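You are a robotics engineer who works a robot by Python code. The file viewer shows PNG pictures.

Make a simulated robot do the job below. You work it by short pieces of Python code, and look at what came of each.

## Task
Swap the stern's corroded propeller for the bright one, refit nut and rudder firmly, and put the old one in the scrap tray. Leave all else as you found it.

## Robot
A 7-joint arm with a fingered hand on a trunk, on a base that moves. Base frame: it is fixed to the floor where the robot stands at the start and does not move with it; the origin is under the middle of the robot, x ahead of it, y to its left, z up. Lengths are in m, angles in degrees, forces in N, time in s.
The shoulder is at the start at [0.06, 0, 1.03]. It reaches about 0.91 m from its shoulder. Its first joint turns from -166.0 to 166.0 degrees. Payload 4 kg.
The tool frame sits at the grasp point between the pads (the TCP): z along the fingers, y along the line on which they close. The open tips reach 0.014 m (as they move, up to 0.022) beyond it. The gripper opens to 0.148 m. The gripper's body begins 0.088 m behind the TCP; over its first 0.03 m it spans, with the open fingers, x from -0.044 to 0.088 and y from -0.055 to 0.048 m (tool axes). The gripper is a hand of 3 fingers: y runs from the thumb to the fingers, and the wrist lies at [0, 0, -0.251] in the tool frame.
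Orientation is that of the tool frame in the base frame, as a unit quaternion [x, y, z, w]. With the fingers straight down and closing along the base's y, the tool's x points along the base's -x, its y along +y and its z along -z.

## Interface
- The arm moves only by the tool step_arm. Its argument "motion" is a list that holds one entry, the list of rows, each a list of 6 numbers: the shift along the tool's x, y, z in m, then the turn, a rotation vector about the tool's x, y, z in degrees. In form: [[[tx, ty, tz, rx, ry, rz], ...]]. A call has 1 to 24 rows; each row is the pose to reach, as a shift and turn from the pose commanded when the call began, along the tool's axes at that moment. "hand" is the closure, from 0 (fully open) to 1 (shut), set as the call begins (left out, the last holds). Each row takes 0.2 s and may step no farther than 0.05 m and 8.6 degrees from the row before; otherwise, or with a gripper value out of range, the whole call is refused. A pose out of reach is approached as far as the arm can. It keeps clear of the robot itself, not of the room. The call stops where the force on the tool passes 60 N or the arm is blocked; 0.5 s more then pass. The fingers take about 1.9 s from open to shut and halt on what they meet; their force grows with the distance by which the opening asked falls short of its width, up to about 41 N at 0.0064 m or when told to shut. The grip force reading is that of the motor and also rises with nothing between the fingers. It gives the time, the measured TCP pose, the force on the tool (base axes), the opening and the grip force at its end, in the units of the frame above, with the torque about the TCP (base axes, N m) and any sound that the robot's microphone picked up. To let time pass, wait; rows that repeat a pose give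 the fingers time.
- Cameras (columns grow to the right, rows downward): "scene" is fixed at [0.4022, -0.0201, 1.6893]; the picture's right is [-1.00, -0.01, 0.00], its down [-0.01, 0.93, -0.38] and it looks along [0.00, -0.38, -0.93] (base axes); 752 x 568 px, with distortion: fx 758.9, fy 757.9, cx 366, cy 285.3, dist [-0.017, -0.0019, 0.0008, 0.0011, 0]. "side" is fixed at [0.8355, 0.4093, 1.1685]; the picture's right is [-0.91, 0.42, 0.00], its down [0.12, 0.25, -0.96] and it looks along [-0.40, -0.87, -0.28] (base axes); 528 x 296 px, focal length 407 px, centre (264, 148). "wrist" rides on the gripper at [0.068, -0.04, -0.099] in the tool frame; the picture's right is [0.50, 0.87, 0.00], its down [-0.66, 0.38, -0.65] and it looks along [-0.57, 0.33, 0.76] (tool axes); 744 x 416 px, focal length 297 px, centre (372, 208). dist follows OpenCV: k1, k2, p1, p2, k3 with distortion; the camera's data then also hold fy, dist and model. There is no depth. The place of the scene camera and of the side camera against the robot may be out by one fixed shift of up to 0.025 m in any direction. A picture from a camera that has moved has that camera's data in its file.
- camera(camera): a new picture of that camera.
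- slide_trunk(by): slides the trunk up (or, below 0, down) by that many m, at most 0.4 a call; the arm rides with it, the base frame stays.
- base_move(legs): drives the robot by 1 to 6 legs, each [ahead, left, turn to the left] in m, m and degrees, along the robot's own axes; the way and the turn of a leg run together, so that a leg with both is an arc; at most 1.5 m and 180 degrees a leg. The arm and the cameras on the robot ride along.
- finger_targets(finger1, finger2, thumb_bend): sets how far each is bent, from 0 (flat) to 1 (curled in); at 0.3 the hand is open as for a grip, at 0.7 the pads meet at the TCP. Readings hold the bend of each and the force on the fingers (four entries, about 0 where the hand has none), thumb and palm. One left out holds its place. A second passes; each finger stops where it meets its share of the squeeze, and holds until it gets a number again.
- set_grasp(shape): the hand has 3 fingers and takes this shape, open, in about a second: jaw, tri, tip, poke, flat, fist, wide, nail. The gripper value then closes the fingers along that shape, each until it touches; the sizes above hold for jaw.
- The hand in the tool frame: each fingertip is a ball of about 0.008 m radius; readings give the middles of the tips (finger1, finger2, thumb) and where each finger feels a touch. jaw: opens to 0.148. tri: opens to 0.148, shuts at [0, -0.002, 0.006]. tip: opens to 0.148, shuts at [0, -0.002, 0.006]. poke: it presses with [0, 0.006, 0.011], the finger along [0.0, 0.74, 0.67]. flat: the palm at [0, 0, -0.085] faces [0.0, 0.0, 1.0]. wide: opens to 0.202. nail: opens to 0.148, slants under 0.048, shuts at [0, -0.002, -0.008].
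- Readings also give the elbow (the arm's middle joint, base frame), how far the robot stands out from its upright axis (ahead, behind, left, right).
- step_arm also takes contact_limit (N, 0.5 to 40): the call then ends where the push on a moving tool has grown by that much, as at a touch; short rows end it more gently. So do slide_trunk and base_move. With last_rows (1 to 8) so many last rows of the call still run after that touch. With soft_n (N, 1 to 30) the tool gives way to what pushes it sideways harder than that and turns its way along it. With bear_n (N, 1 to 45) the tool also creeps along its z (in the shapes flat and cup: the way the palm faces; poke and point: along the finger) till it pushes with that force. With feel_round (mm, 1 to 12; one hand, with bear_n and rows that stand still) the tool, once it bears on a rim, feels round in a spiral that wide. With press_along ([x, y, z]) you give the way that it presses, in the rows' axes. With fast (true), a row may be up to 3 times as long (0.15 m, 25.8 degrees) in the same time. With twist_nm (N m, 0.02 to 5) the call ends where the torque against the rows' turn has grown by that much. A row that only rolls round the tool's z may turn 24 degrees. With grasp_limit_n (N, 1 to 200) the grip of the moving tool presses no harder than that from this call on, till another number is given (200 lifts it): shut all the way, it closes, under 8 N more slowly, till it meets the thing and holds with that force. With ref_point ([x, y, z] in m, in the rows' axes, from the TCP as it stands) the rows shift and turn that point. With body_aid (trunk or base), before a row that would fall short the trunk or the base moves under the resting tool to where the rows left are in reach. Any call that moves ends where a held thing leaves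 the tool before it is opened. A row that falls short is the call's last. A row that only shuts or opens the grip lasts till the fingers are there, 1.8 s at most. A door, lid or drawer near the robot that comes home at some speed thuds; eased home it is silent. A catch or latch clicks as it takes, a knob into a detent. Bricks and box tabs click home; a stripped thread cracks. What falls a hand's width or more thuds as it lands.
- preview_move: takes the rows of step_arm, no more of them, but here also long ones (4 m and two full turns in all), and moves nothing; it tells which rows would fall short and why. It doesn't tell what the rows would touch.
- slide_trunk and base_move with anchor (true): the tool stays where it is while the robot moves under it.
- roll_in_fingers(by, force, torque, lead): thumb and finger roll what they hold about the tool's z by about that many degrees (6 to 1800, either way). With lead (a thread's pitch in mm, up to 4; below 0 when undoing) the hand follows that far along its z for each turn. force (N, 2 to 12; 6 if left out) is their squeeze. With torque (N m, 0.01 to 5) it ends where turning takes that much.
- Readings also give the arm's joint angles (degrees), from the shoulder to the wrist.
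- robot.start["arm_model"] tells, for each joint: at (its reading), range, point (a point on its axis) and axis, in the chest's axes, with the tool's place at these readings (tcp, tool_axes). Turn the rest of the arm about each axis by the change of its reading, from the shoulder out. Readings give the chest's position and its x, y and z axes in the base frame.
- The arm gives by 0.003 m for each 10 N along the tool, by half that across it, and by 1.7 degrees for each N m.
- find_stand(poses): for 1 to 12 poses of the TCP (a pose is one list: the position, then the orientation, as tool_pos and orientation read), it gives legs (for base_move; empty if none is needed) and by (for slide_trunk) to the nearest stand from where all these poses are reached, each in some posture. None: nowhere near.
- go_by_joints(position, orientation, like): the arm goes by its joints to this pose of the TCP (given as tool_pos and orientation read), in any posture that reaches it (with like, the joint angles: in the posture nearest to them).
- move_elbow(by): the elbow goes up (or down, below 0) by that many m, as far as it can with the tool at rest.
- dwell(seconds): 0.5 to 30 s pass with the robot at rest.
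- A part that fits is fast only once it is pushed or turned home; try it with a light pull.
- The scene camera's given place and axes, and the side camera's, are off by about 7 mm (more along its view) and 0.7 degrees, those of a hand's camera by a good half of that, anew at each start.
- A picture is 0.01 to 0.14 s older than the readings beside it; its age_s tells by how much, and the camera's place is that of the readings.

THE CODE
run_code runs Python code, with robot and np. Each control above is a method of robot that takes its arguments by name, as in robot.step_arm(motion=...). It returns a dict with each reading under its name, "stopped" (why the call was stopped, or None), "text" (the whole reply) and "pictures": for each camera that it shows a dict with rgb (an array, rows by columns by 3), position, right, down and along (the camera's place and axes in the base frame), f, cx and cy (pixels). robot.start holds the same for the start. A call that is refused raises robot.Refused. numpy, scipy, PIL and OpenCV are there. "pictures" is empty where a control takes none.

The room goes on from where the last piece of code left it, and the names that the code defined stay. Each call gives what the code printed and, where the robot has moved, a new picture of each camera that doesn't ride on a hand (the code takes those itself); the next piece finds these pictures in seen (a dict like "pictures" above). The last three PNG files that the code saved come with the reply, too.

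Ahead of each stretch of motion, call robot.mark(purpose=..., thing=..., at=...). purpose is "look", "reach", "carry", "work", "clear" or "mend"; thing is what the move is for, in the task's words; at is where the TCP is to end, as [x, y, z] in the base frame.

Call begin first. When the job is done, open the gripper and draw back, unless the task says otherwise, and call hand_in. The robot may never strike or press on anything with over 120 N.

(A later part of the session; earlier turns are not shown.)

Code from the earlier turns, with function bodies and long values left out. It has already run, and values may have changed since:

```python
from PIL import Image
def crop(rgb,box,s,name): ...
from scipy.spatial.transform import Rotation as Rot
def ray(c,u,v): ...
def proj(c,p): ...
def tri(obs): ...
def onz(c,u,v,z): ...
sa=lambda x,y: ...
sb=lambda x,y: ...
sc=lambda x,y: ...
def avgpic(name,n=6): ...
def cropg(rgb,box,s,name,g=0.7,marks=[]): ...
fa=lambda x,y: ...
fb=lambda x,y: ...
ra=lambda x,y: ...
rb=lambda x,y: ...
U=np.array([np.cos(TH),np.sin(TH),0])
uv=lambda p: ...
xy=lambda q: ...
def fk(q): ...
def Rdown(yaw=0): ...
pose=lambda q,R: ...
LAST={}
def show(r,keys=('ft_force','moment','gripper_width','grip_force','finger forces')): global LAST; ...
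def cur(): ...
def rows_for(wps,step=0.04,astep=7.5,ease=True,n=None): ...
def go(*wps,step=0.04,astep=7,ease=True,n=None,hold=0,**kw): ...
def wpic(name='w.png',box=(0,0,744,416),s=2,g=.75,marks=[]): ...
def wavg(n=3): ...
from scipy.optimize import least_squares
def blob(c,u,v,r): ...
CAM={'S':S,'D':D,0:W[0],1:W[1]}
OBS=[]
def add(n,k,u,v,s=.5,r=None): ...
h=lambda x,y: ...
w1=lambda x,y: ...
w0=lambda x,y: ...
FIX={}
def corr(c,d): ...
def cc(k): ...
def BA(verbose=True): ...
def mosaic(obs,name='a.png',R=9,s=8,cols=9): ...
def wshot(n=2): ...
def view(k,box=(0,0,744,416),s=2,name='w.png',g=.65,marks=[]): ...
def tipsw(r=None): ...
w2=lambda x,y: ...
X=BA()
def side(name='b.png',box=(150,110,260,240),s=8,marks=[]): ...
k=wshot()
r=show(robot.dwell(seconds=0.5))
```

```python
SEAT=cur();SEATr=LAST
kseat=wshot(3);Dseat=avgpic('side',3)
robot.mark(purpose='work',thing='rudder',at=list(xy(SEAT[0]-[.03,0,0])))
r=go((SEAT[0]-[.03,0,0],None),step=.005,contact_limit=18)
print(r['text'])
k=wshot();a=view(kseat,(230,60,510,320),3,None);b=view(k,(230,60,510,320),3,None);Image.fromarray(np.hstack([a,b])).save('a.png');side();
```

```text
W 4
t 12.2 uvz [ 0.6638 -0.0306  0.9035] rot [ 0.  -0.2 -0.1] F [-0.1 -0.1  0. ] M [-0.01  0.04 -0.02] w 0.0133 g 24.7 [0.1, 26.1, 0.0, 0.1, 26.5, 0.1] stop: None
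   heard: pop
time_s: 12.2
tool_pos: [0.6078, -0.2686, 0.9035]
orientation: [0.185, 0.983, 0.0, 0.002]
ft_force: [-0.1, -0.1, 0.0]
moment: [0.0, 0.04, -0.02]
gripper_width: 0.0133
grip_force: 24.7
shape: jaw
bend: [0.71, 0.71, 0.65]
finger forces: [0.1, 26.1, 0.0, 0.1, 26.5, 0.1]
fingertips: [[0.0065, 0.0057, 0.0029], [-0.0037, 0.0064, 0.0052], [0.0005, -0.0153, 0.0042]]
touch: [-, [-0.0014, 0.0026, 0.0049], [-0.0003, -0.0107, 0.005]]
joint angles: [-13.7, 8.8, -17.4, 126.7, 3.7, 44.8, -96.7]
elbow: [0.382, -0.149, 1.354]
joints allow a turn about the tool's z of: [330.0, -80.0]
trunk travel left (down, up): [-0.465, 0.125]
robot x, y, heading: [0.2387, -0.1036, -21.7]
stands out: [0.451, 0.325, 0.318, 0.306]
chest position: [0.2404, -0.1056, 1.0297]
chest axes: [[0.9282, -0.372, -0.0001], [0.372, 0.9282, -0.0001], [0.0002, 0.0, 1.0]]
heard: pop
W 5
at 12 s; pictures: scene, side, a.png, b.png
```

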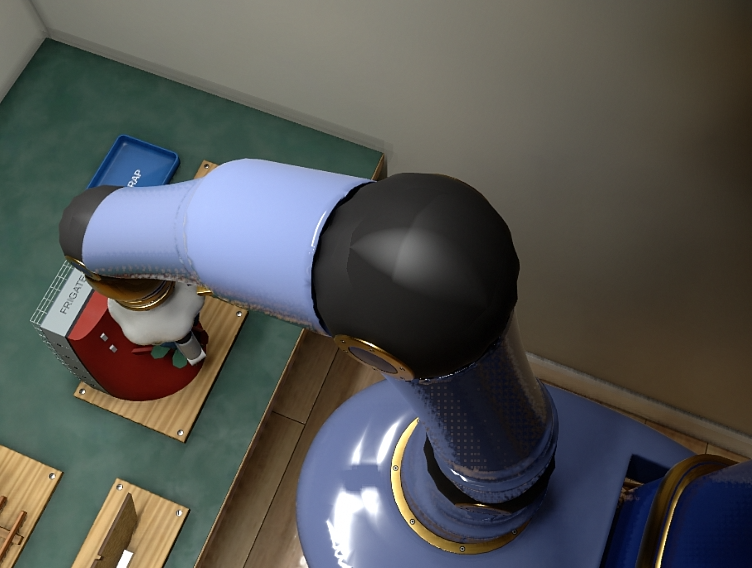

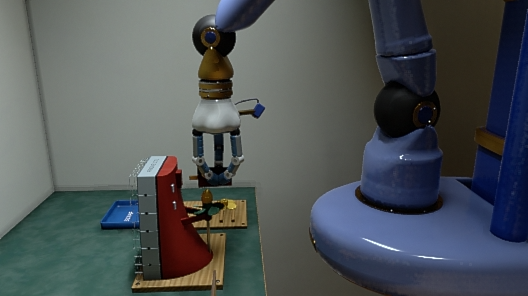

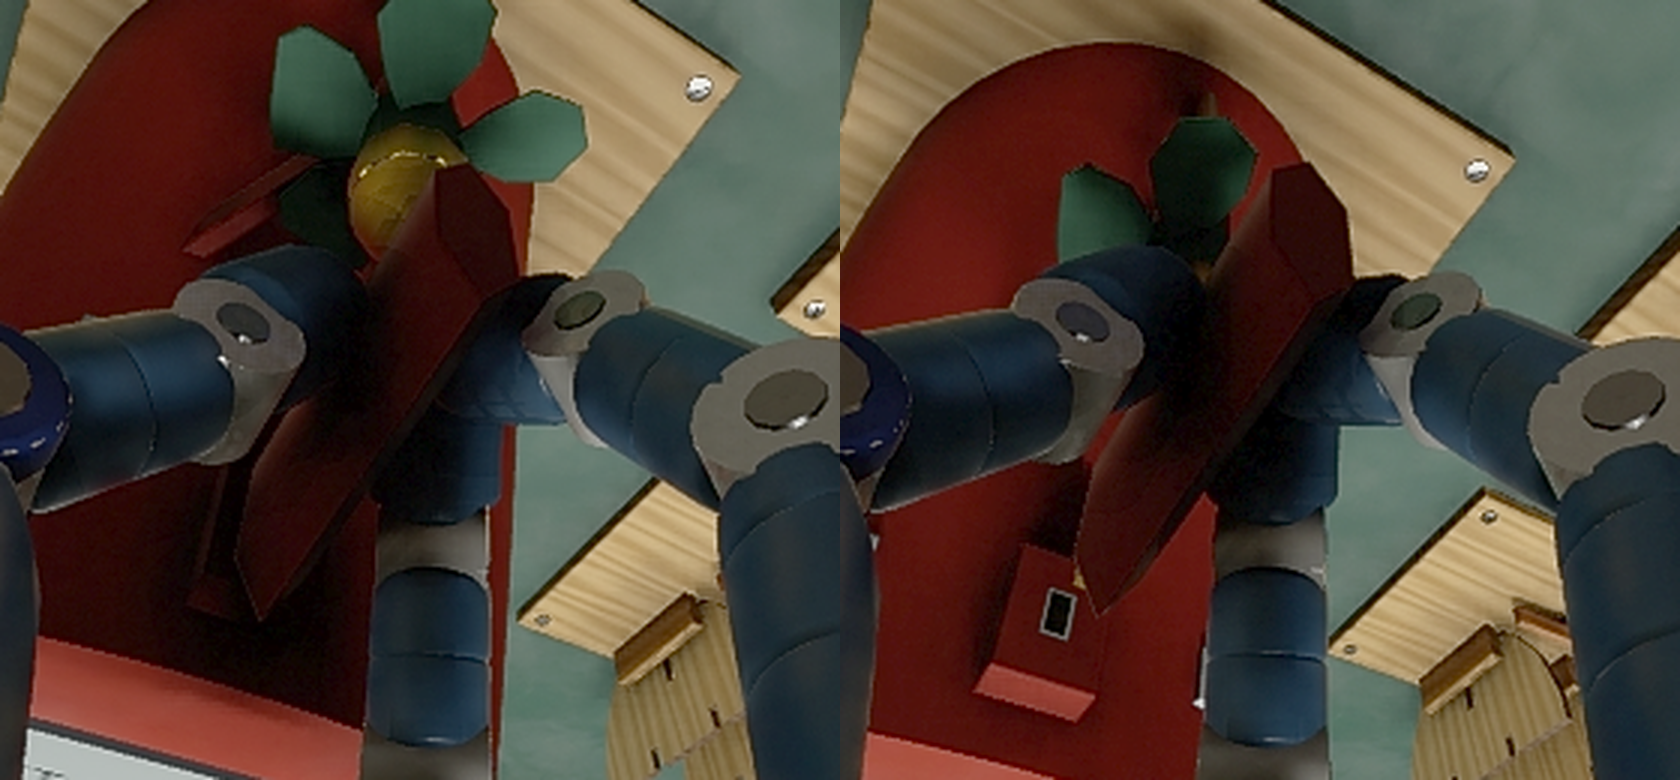

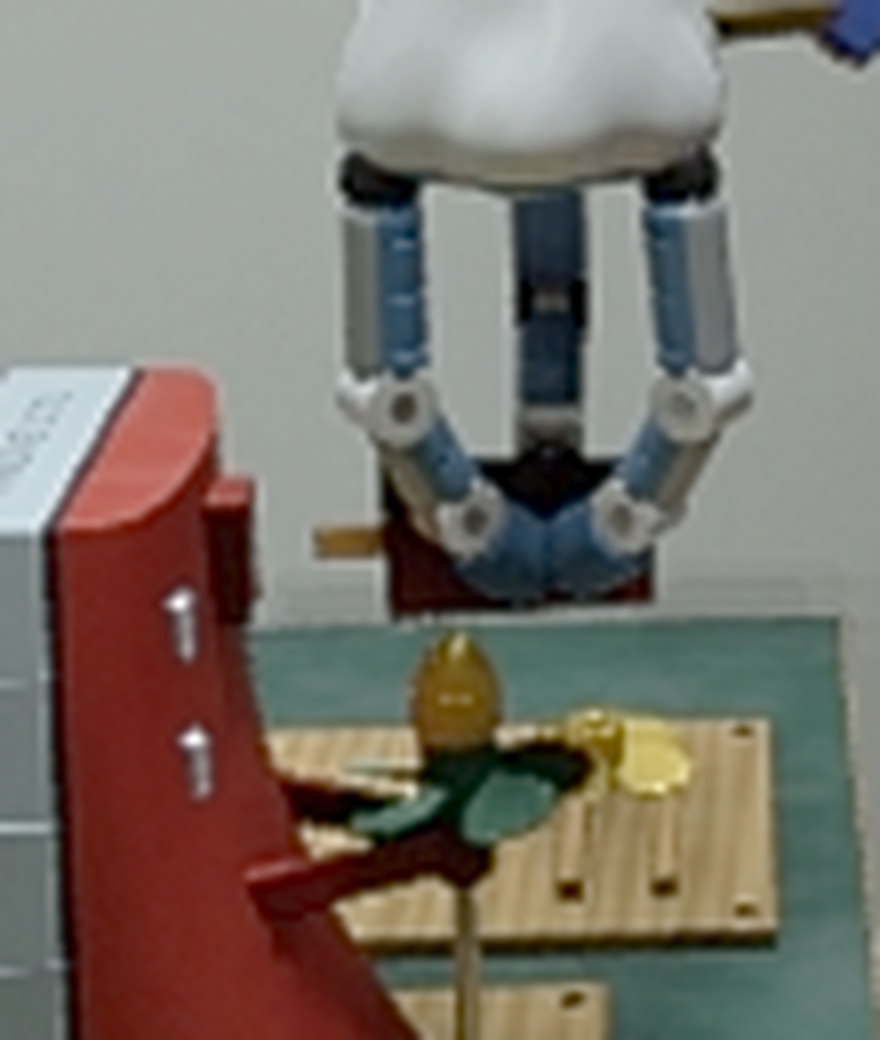

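```python
OUT=cur();kout=k;Dout=avgpic('side',3)
def Rl(a,yaw=0): return Rot.from_rotvec(U*np.radians(a)).as_matrix()@Rdown(yaw)
robot.mark(purpose='carry',thing='rudder',at=list(xy([.651,-.186,.751])))
r=go(([.655,-.075,.907],Rl(1)),([.651,-.13,.885],Rl(3.5)),([.651,-.168,.83],Rl(6)),([.651,-.178,.775],Rl(7)),step=.035)
k=wshot();view(k);view(k,(230,60,510,320),4,'a.png');side(box=(170,140,280,250));print(r['fingertips'])
```

```text
t 14.5 uvz [ 0.6492 -0.1799  0.7724] rot [6.4 0.3 0.1] F [-0.2 -0.7 -0.1] M [-0.01 -0.06  0.  ] w 0.0132 g 24.5 [0.0, 27.2, 0.0, 0.0, 28.2, 0.0] stop: None
W 6
[[0.0063, 0.0059, 0.0025], [-0.0036, 0.0046, 0.0049], [0.0005, -0.0153, 0.0042]]
at 14 s; pictures: scene, side, w.png, a.png, b.png
```

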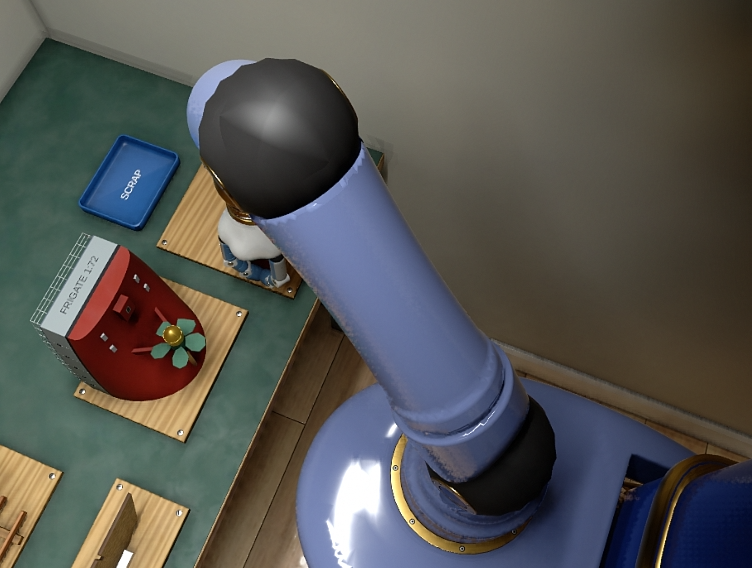

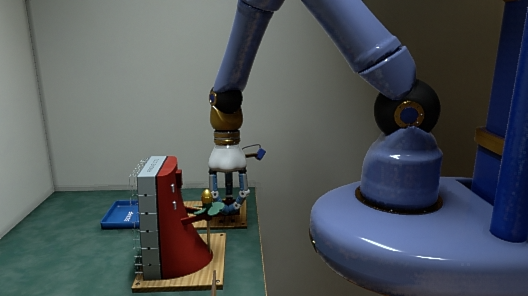

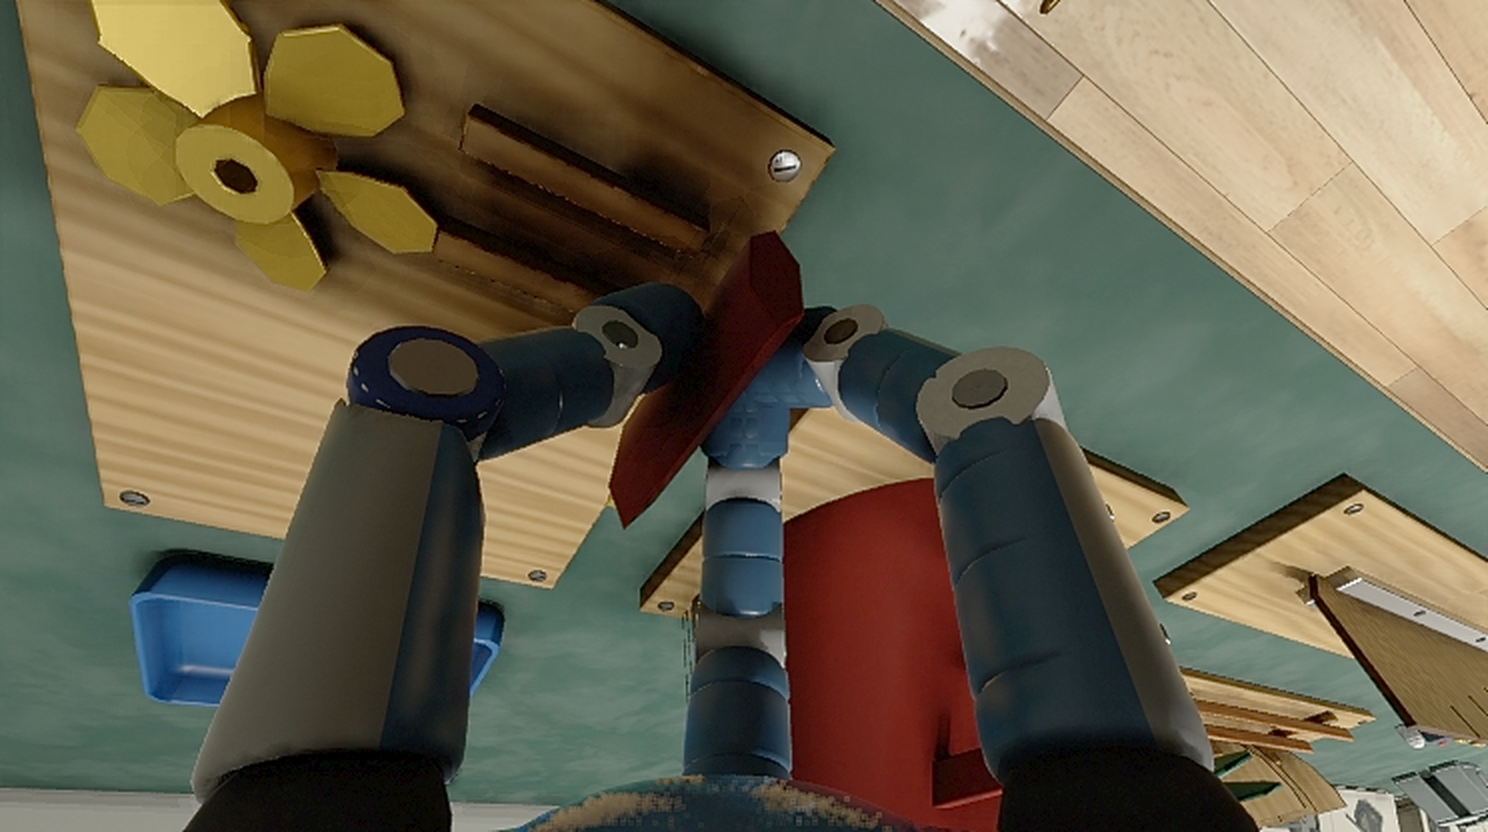

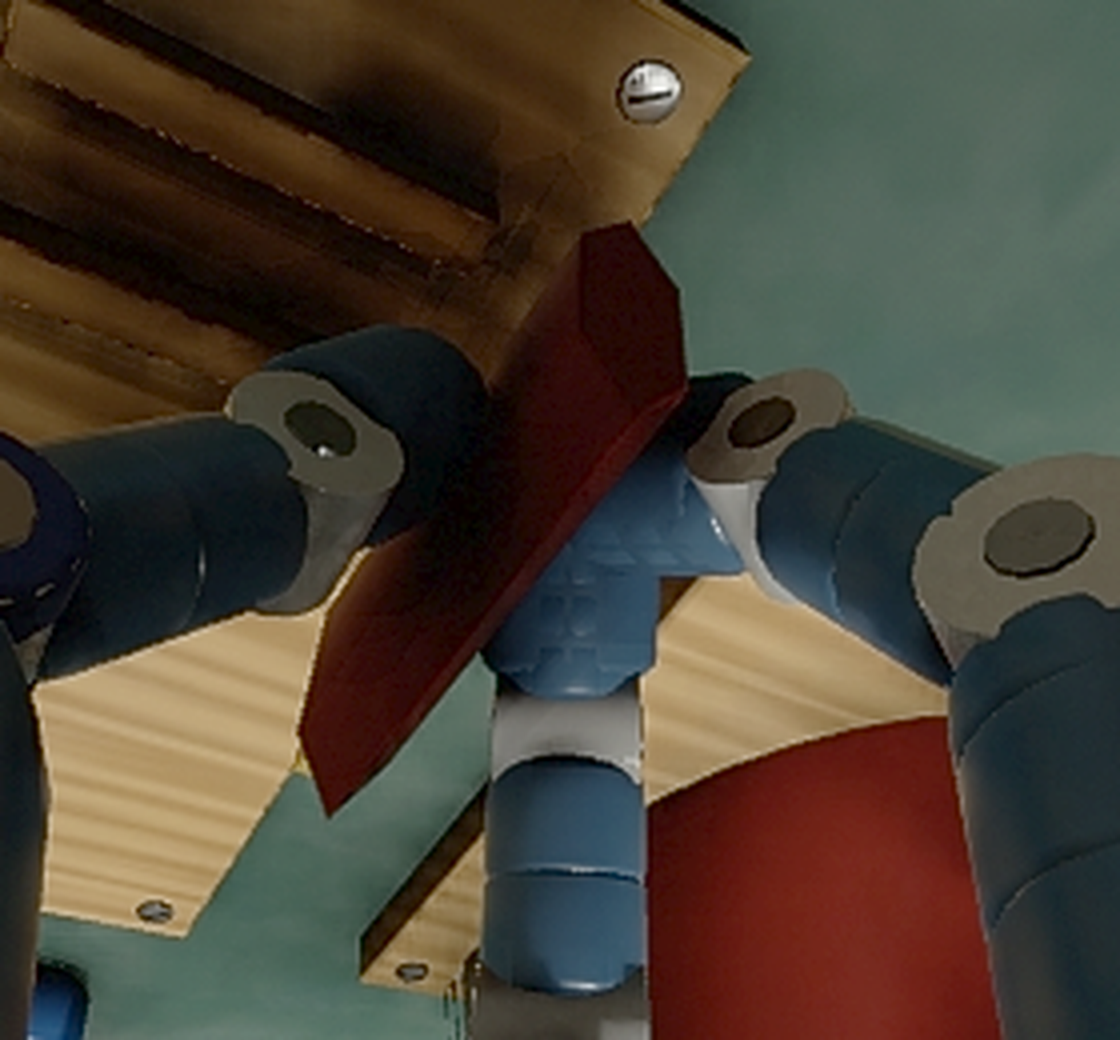

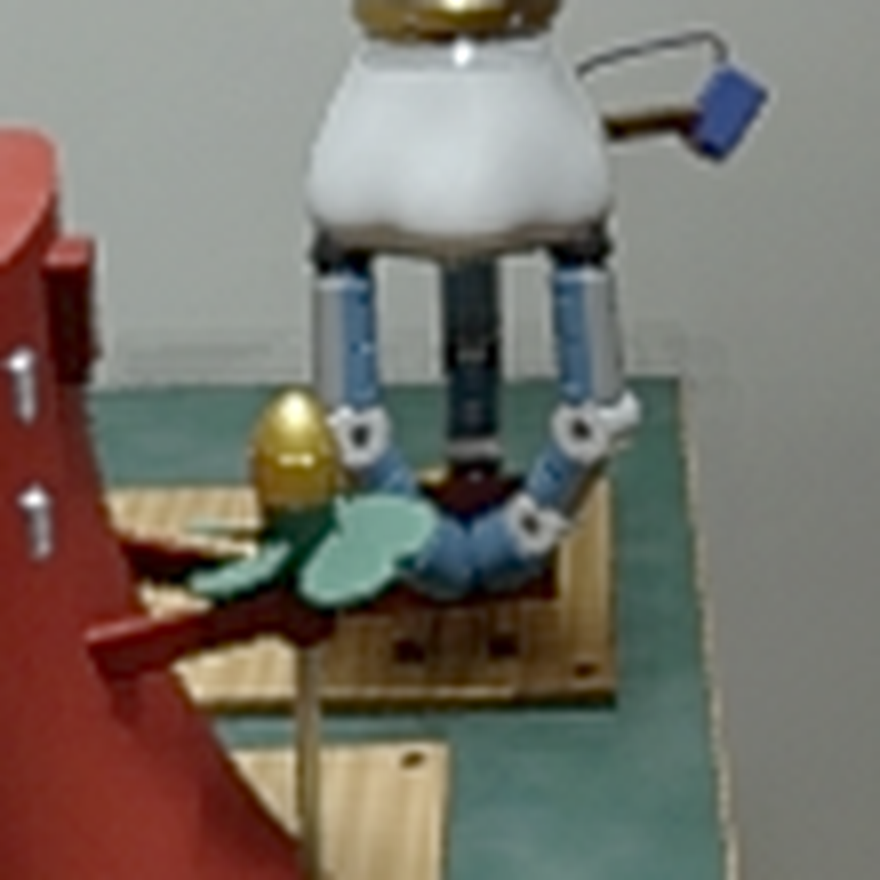

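```python
for n,q in dict(pnf=(784,165),pfb=(133,498),pnb=(537,576),sfb=(665,606),snf=(1161,517),kf=(1353,509),kb=(1189,597)).items(): add(n,6,*h(*q),.6)
add('newtop',6,*h(236,175),.5)
for kk in (3,4,5):
    for n,rr in (('snf',5),('kf',4.5),('fr',3)):
        u_,v_=proj(cc(kk),xy(X[n]))
        if kk!=3 and not(kk==5 and n=='kf') and not(kk==4 and n=='fr'): add(n,kk,u_,v_,.6,rr)
X=BA()
view(6,(220,30,380,170),7,'a.png',g=.45)
view(6,(30,0,230,160),6,'b.png',g=.7)
mosaic([o for o in OBS if o[1] in (2,4,5,6)],'c.png')
```

```text
S [ 2.4501  7.2718 -2.9069] [-0.4412 -0.0923 -0.172 ]
D [ 9.6001  5.5965 -5.3194] [-0.099  -0.0208 -0.1047]
W [ 1.1573  3.0217 -0.0932] [0.244  0.3976 0.0762]
fr [0.7905 0.1603 0.7249] [1.6 1.2 1.8]
fr2 [0.9155 0.1689 0.7123] [24.6  7.8 21.1]
k+o [ 0.7324 -0.0255  0.9105] [1.5 1.1 1.6]
k-i [ 0.742  -0.0459  0.9101] [1.8 1.1 1.9]
k-o [ 0.7331 -0.0453  0.9095] [1.7 1.1 1.9]
kb [0.7038 0.1399 0.7295] [1.4 1.1 1.4]
kf [0.6216 0.1398 0.7296] [1.2 1.1 1.4]
newtop [ 0.6647 -0.2789  0.7441] [1.3 1.3 1.9]
pfb [ 0.8105 -0.3117  0.7252] [1.4 1.3 1.6]
pff [ 0.6171 -0.3115  0.7258] [1.3 1.3 1.9]
pnb [ 0.8099 -0.1789  0.7257] [1.4 1.1 1.5]
pnf [ 0.6168 -0.1793  0.7261] [1.2 1.  1.5]
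r_rt [ 0.7318 -0.0352  0.9162] [1.5 1.1 1.7]
r_t+u [ 0.6684 -0.0291  0.9036] [1.4 1.1 1.9]
r_t-u [ 0.669  -0.0409  0.9032] [1.4 1.  1.9]
r_tb [ 0.6684 -0.0363  0.8771] [1.3 1.1 1.8]
r_tt [ 0.6681 -0.0351  0.9138] [1.4 1.1 1.6]
sfb [ 0.8057 -0.1219  0.7309] [1.7 1.1 1.6]
sff [ 0.6648 -0.1216  0.7294] [1.3 1.1 1.8]
snb [0.8069 0.0517 0.7307] [1.5 1.3 2.3]
snf [0.6649 0.0515 0.7294] [1.2 1.  1.4]
[('snf', 1, array([0.2, 1. ])), ('pfb', 1, array([0.6, 1.5])), ('r_tt', 1, array([0.7, 1. ])), ('tip0', 'S', array([-4.7, -1.5])), ('r_tt', 2, array([-0.6, -2.2])), ('r_t+u', 2, array([-0.5, -1.5])), ('r_rt', 2, array([-0.2, -1.6]))]
at 14 s; pictures: a.png, b.png, c.png
```

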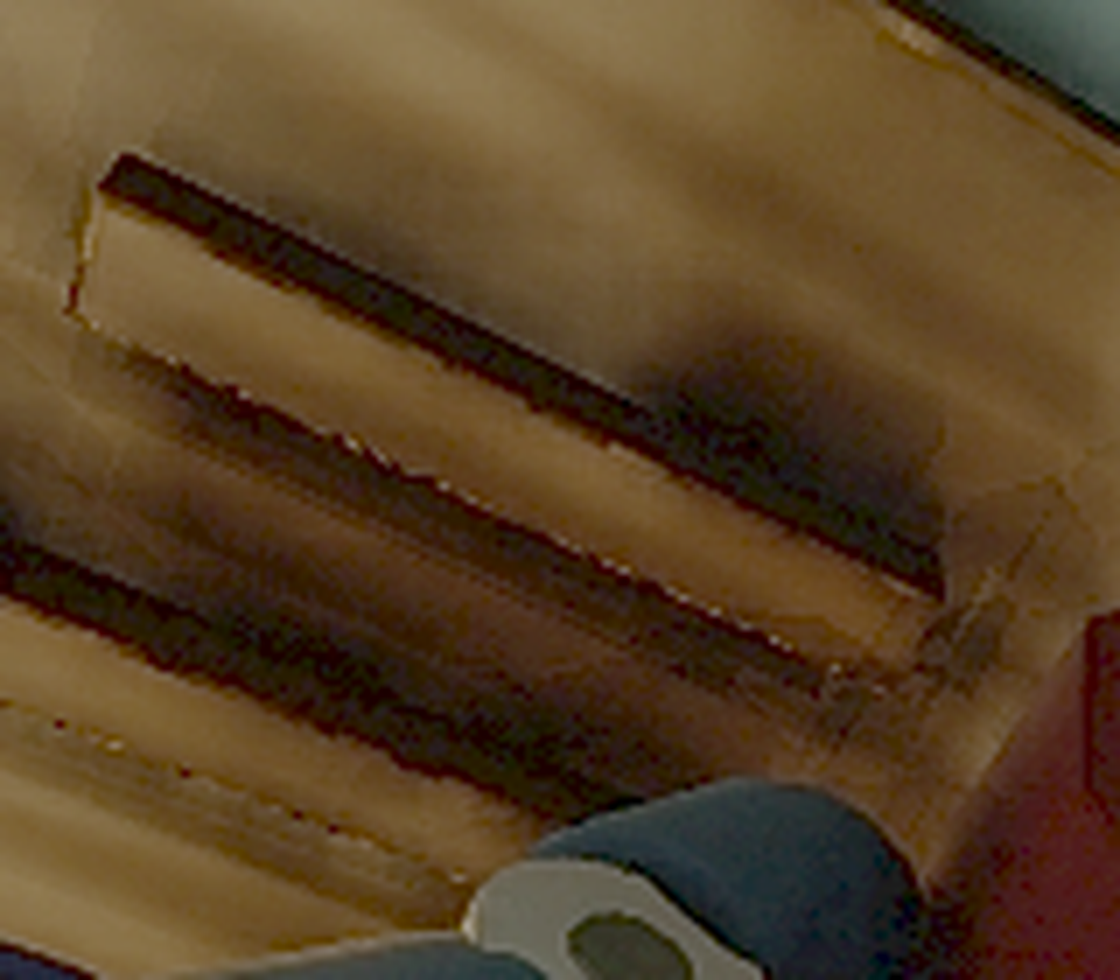

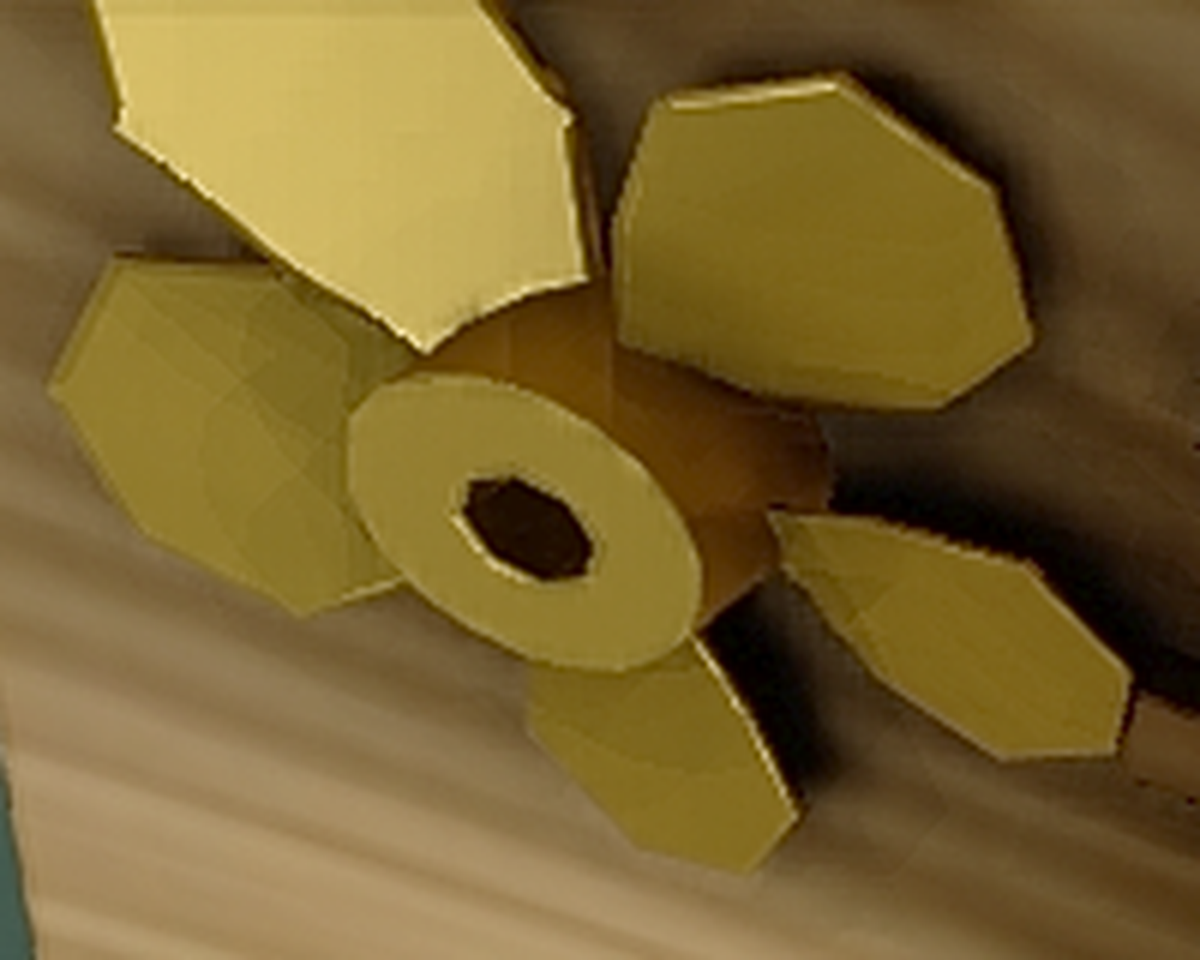

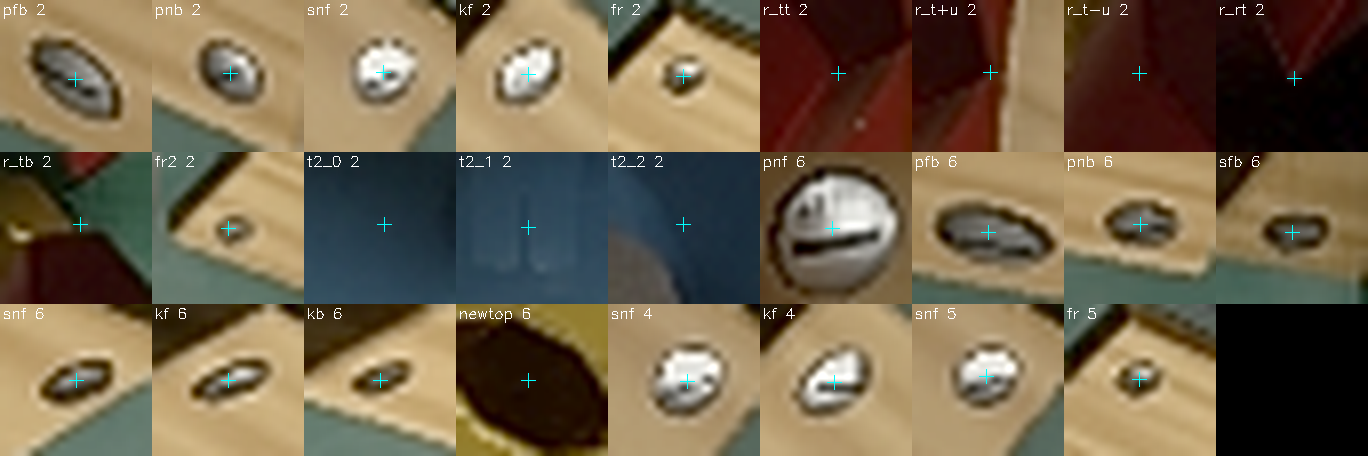

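```python
ZB=0.7252
c6=cc(6)
q=lambda x,y:(220+x/7-.5,30+y/7-.5)
b0=uv(onz(c6,*q(127,152),ZB));print('far bottom front',b0)
def onplane(c,u,v,axis,val):
    o,d=ray(c,u,v);o=uv(o);d=uv(d);return o+d*(val-o[axis])/d[axis]
t0=onplane(c6,*q(99,190),0,b0[0]);print('far top front',t0)
for nm,p in dict(fartopback=(68,315),neartopfront=(945,603),neartopback=(893,680),b1front=(0,600),b1back=(0,700)).items(): print(nm,uv(onz(c6,*q(*p),t0[2])))
print('near bottom front',uv(onz(c6,*q(940,563),ZB)))
print('board corner',uv(onz(c6,*h(835,149),ZB)))
q2=lambda x,y:(30+x/6-.5,0+y/6-.5)
zt=X['newtop'][2]
rim=np.array([uv(onz(c6,*q2(*p),zt)) for p in [(348,440),(380,388),(450,372),(540,398),(630,455),(690,540),(703,600),(680,648),(610,672),(520,655),(410,585),(360,510)]])
def circ(p):
    A=np.c_[2*p[:,:2],np.ones(len(p))];s=np.linalg.lstsq(A,(p[:,:2]**2).sum(1),rcond=None)[0];return s[:2],np.sqrt(s[2]+s[:2]@s[:2])
print('hub',circ(rim))
hole=np.array([uv(onz(c6,*q2(*p),zt)) for p in [(468,482),(510,477),(565,502),(594,540),(588,575),(545,583),(490,560),(455,518)]]);print('hole',circ(hole))
cen=circ(rim)[0];rr=circ(rim)[1]
def oncyl(c,u,v,cen,r):
    o,d=ray(c,u,v);o=uv(o);d=uv(d);a=d[:2]@d[:2];b=(o[:2]-cen)@d[:2];cq=(o[:2]-cen)@(o[:2]-cen)-r*r
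    disc=b*b-a*cq;t=(-b-np.sqrt(max(disc,0)))/a;return o+d*t
for p in [(427,352),(587,278),(620,343),(770,512),(825,450)]: print('root',oncyl(c6,*q2(*p),cen,rr))
# rudder corners in the tool frame
def tool_of(k,p):
    t,R=CAM[k]['tcp'];return R.T@xy(np.array(p)-t)
def tool_ray(k,u,v):
    t,R=CAM[k]['tcp'];o,d=ray(cc(k),u,v);return R.T@(o-xy(t)),R.T@d
a4=lambda x,y:(230+x/3-.5,60+y/3-.5);a6=lambda x,y:(230+x/4-.5,60+y/4-.5)
print([a4(*p) for p in [(470,165),(484,304),(261,621)]],[a4(x-840,y) for x,y in [(1308,163),(1317,302),(1097,615)]],[a6(*p) for p in [(630,222),(642,408),(328,819)]])
```

```text
far bottom front [ 0.6376 -0.245   0.7252]
far top front [ 0.6376 -0.245   0.7325]
fartopback [ 0.6456 -0.2449  0.7325]
neartopfront [ 0.6374 -0.1887  0.7325]
neartopback [ 0.6443 -0.1893  0.7325]
b1front [ 0.6662 -0.2446  0.7325]
b1back [ 0.6737 -0.2431  0.7325]
near bottom front [ 0.6378 -0.1884  0.7252]
board corner [ 0.6079 -0.1701  0.7252]
hub (array([ 0.6651, -0.2788]), np.float64(0.009542619834439128))
hole (array([ 0.6651, -0.2789]), np.float64(0.003665747733442752))
root [ 0.659  -0.2867  0.7385]
root [ 0.6573 -0.2843  0.7238]
root [ 0.6555 -0.2785  0.7337]
root [ 0.6633 -0.2694  0.7334]
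root [ 0.6626 -0.2695  0.7233]
[(386.16666666666663, 114.5), (390.83333333333337, 160.83333333333331), (316.5, 266.5)] [(385.5, 113.83333333333334), (388.5, 160.16666666666669), (315.1666666666667, 264.5)] [(387.0, 115.0), (390.0, 161.5), (311.5, 264.25)]
at 14 s; pictures: none, as the robot has not moved
```

```python
r=go(([.6485,-.1775,.760],Rl(7.5,2)),([.6485,-.1775,.746],Rl(7.5,2)),step=.003,ease=False,contact_limit=2)
print(r['text'])
k=wshot();view(k,(230,60,510,320),4,'a.png',g=.5);side(box=(190,180,260,240),s=12);
```

```text
t 16.9 uvz [ 0.6477 -0.1783  0.7537] rot [ 7.6 -0.3  2.2] F [0.9 0.5 1.3] M [-0.01 -0.09 -0.04] w 0.013 g 24.9 [0.1, 28.7, 0.1, 0.0, 29.2, 0.1] stop: stopped in row 9: the force on the tool changed by as much as was asked; the commanded pose now lies on the row's line, as far along as the tool got
time_s: 16.9
tool_pos: [0.5394, -0.4005, 0.7537]
orientation: [0.165, 0.984, 0.065, 0.015]
ft_force: [1.0, 0.1, 1.3]
moment: [-0.04, -0.08, -0.04]
gripper_width: 0.013
grip_force: 24.9
shape: jaw
bend: [0.71, 0.71, 0.65]
finger forces: [0.1, 28.7, 0.1, 0.0, 29.2, 0.1]
fingertips: [[0.0055, 0.0063, 0.0025], [-0.0057, 0.0049, 0.0062], [0.0005, -0.0153, 0.0042]]
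touch: [-, [-0.0029, 0.002, 0.0047], [-0.0002, -0.0107, 0.0054]]
joint angles: [19.7, 35.6, -12.9, 122.2, 29.1, 30.1, -149.4]
elbow: [0.4612, -0.2836, 1.2826]
joints allow a turn about the tool's z of: [350.0, -100.0]
trunk travel left (down, up): [-0.464, 0.126]
robot x, y, heading: [0.2387, -0.1037, -21.7]
stands out: [0.443, 0.325, 0.318, 0.306]
chest position: [0.2401, -0.105, 1.0286]
chest axes: [[0.9282, -0.372, 0.0], [0.372, 0.9282, 0.0], [0.0, 0.0, 1.0]]
stopped in row 9: the force on the tool changed by as much as was asked; the commanded pose now lies on the row's line, as far along as the tool got
W 7
at 17 s; pictures: scene, side, a.png, b.png
```

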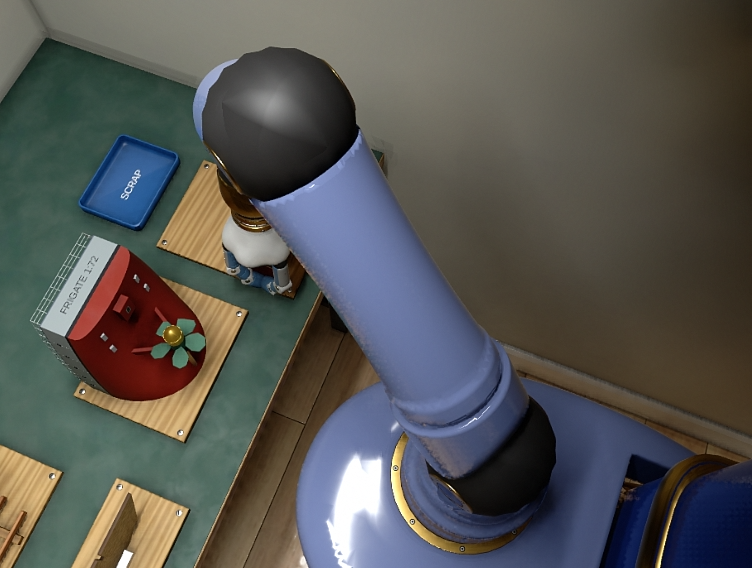

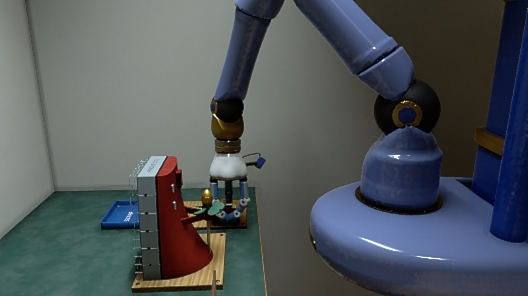

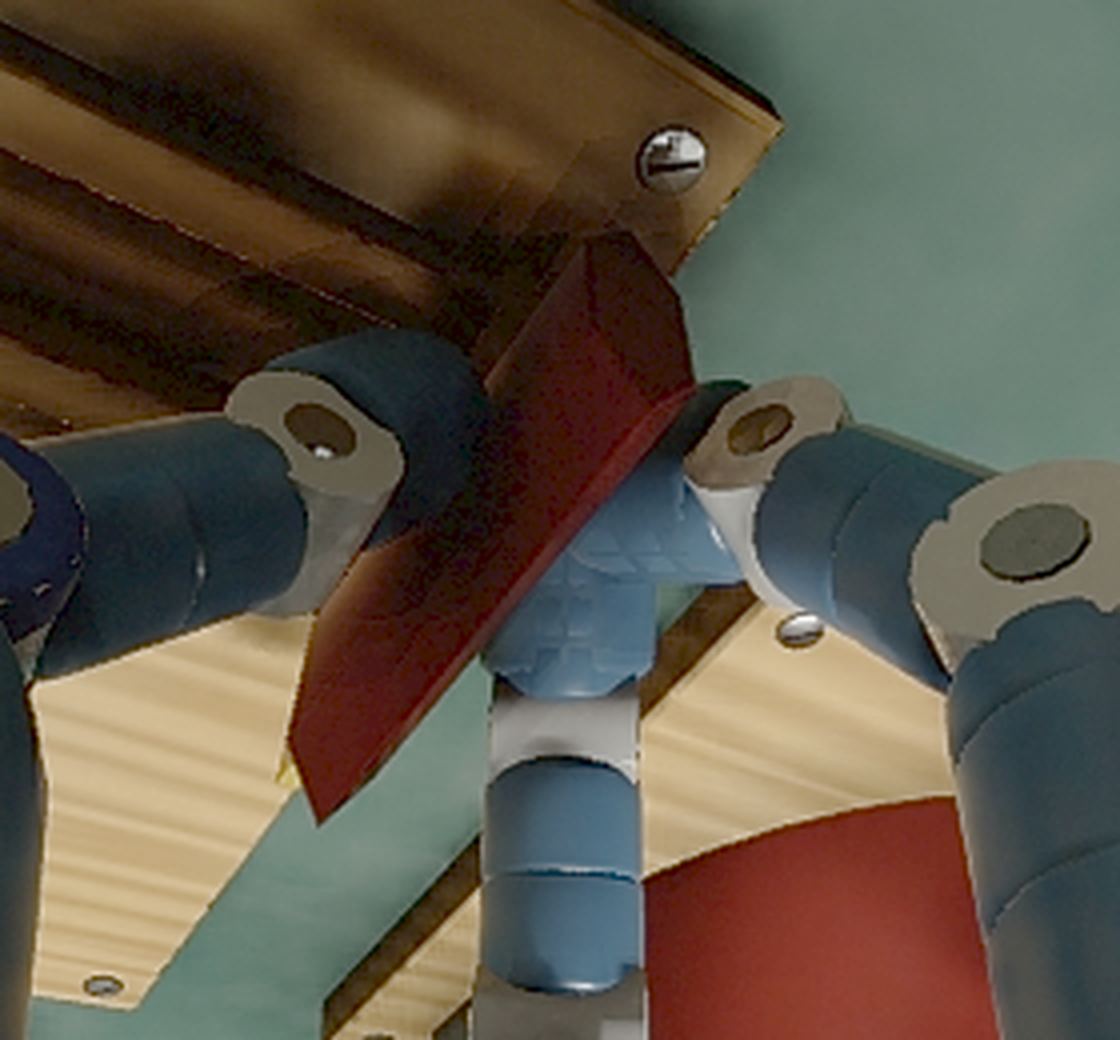

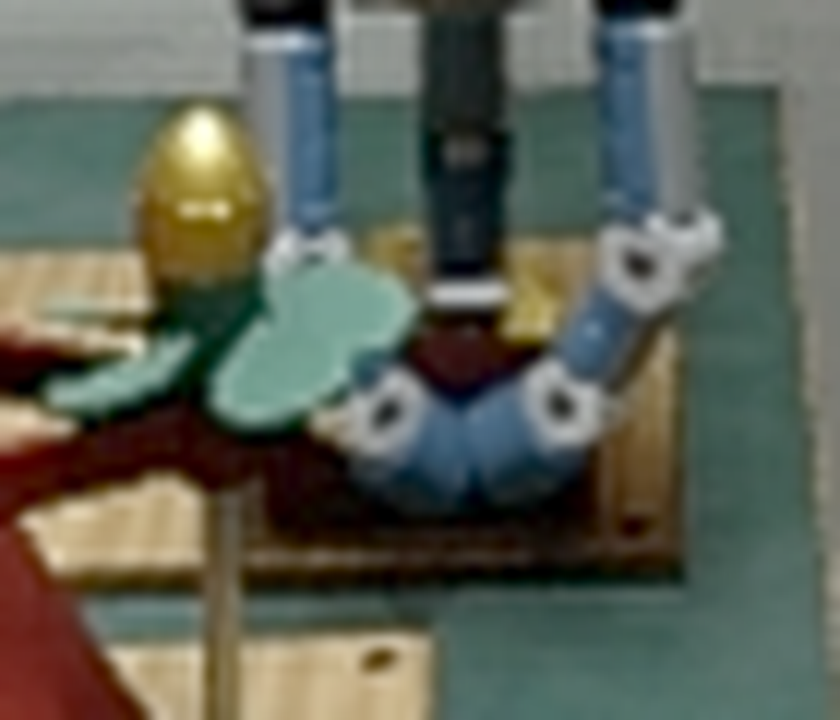

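```python
ims=[]
for kk in (4,6,7):
    a=view(kk,(362,105,412,170),9,None,g=.45);b=view(kk,(290,225,340,275),9,None,g=.45);ims.append(np.vstack([a,b]))
Image.fromarray(np.hstack(ims)).save('a.png')
```

```text
at 17 s; pictures: a.png
```

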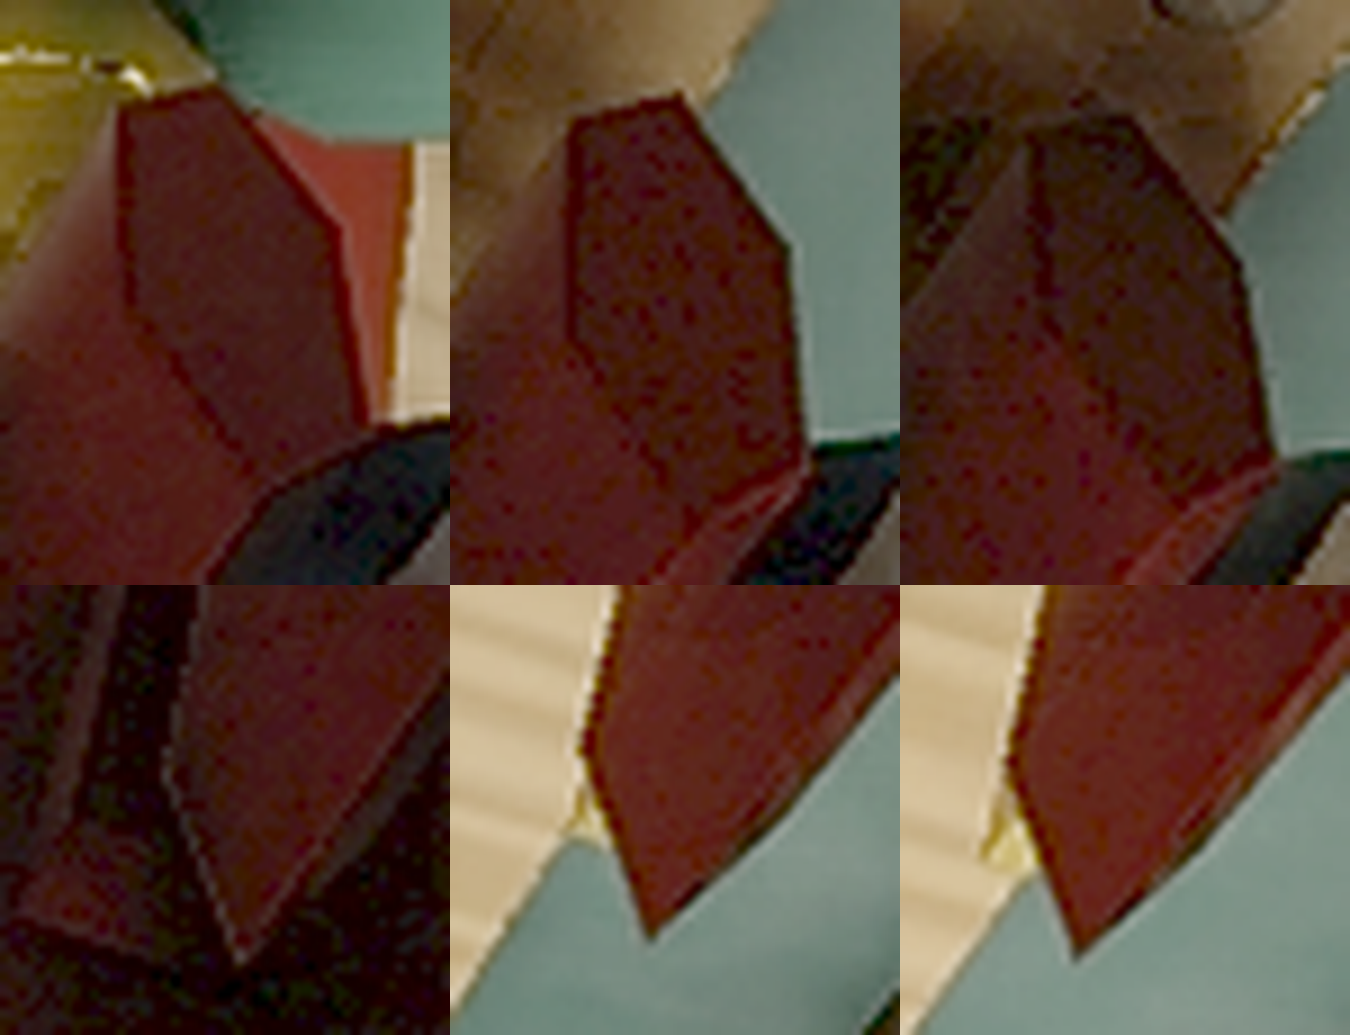

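```python
def pk(i,tipc,rootc):
    return [(362+(x-450*i)/9-.5,105+y/9-.5) for x,y in tipc]+[(290+(x-450*i)/9-.5,225+(y-585)/9-.5) for x,y in rootc]
# order: tip bottom, lower -v, upper -v, top, upper +v, lower +v ; root top, root upper -v
RP={4:pk(0,[(216,84),(116,106),(130,315),(268,497),(371,433),(341,230)],[(243,963),(168,772)]),
    6:pk(1,[(681,92),(570,119),(571,335),(702,515),(808,459),(790,248)],[(651,942),(583,757)]),
    7:pk(2,[(1131,113),(1027,132),(1046,322),(1180,505),(1278,453),(1241,264)],[(1077,961),(1008,770)])}
def rmodel(s):
    L,c,t,f=s
    return np.array([[0,0,-c],[0,-t,-f],[0,-t,f],[0,0,c],[0,t,f],[0,t,-f],[L,0,c],[L,-t,f]])
def rpts(s,p): return rmodel(s)@Rot.from_rotvec(p[3:]).as_matrix().T+p[:3]
def res(x):
    s=x[:4];out=[[(s[0]-.0635)/.0005,(s[1]-.0185)/.0004,(s[2]-.0057)/.0003],x[7:10]/.01]
    for i,kk in enumerate(RP):
        c=cc(kk);out+=[(proj(c,xy(q))-o)/.4 for q,o in zip(rpts(s,x[4+6*i:10+6*i]),RP[kk])]
    return np.concatenate(out)
x0=np.r_[.0635,.0185,.0057,.008,.668,-.035,.895,0,0,0,.625,-.184,.767,.1,0,0,.625,-.183,.747,.1,0,0]
so=least_squares(res,x0,x_scale=.001);RS=so.x[:4];print(RS,np.abs(so.fun).max())
for i,kk in enumerate(RP):
    p=so.x[4+6*i:10+6*i];Rm=Rot.from_rotvec(p[3:]).as_matrix()
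    print(kk,p[:3],np.degrees(p[3:]).round(1),'bottom tip',p[:3]+Rm@[0,0,-RS[1]],'bottom root',p[:3]+Rm@[RS[0],0,-RS[1]],'tool',tool_of(kk,p[:3]),tool_of(kk,p[:3]+Rm@[RS[0],0,0]))
RSEAT=so.x[4:10].copy()
c7=cc(7);print(uv(onz(c7,*a6(672,160),X['pnf'][2])),X['pnf'])
```

```text
[0.0634 0.0187 0.0057 0.0092] 3.0417834692453027
4 [ 0.6675 -0.0355  0.8992] [-0.3 -0.3  0.4] bottom tip [ 0.6676 -0.0356  0.8805] bottom root [ 0.731  -0.0352  0.8808] tool [ 0.0251 -0.0058  0.0023] [-0.0383 -0.0052  0.0022]
6 [ 0.6237 -0.1843  0.7697] [ 7.1  1.4 -1. ] bottom tip [ 0.6232 -0.1819  0.7512] bottom root [ 0.6866 -0.1829  0.7496] tool [ 0.0255 -0.0046  0.0023] [-0.0379 -0.0058  0.0035]
7 [ 0.6252 -0.1824  0.7489] [ 8.2 -1.8 -1.1] bottom tip [ 0.6258 -0.1797  0.7303] bottom root [ 0.6892 -0.181   0.7322] tool [ 0.0227 -0.0038  0.0042] [-0.0406 -0.0073  0.0024]
[ 0.6182 -0.1785  0.7261] [ 0.6168 -0.1793  0.7261]
at 17 s; pictures: none, as the robot has not moved
```

```python
p,R=cur()
r=go((p+[0,0,-.0012],None),n=1,hold=3);print(r.get('mean force'),uv(r['mean force']))
```

```text
t 17.8 uvz [ 0.6492 -0.177   0.7519] rot [ 7.6 -0.3  2. ] F [-0.5 -0.4  2.2] M [ 0.02 -0.05 -0.02] w 0.0131 g 24.9 [21.6, 29.1, 0.0, 0.1, 29.7, 0.1] stop: None
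[-0.38, 0.0, 1.8] [-0.3543 -0.1374  1.8   ]
at 18 s; pictures: scene, side
```

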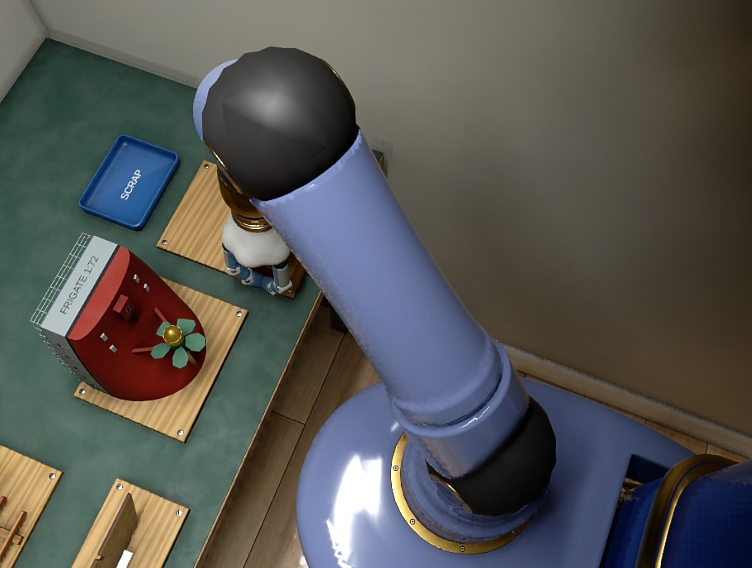

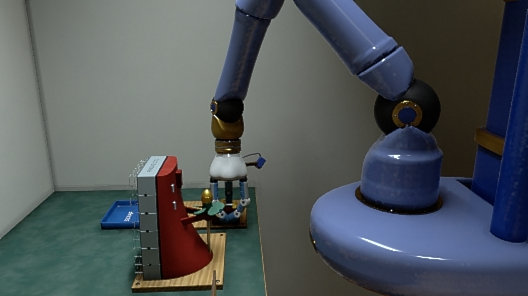

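```python
p,R=cur()
r=go((p+[0,-.007,.0002],Rot.from_euler('z',1,degrees=True).as_matrix()@R),step=.001,ease=False,contact_limit=3)
k=wshot();view(k,(230,60,510,320),4,'a.png',g=.5);print(r['fingertips'])
```

```text
t 19.6 uvz [ 0.6498 -0.1812  0.7517] rot [ 7.8 -0.3  2.7] F [-0.   1.2  0.9] M [-0.01 -0.05  0.02] w 0.0134 g 24.9 [21.2, 29.4, 0.0, 0.0, 29.5, 0.0] stop: stopped in row 6: the force on the tool changed by as much as was asked; the commanded pose now lies on the row's line, as far along as the tool got
W 8
[[0.0044, 0.007, 0.0017], [-0.0057, 0.0049, 0.0062], [-0.0001, -0.0152, 0.0054]]
at 20 s; pictures: scene, side, a.png
```

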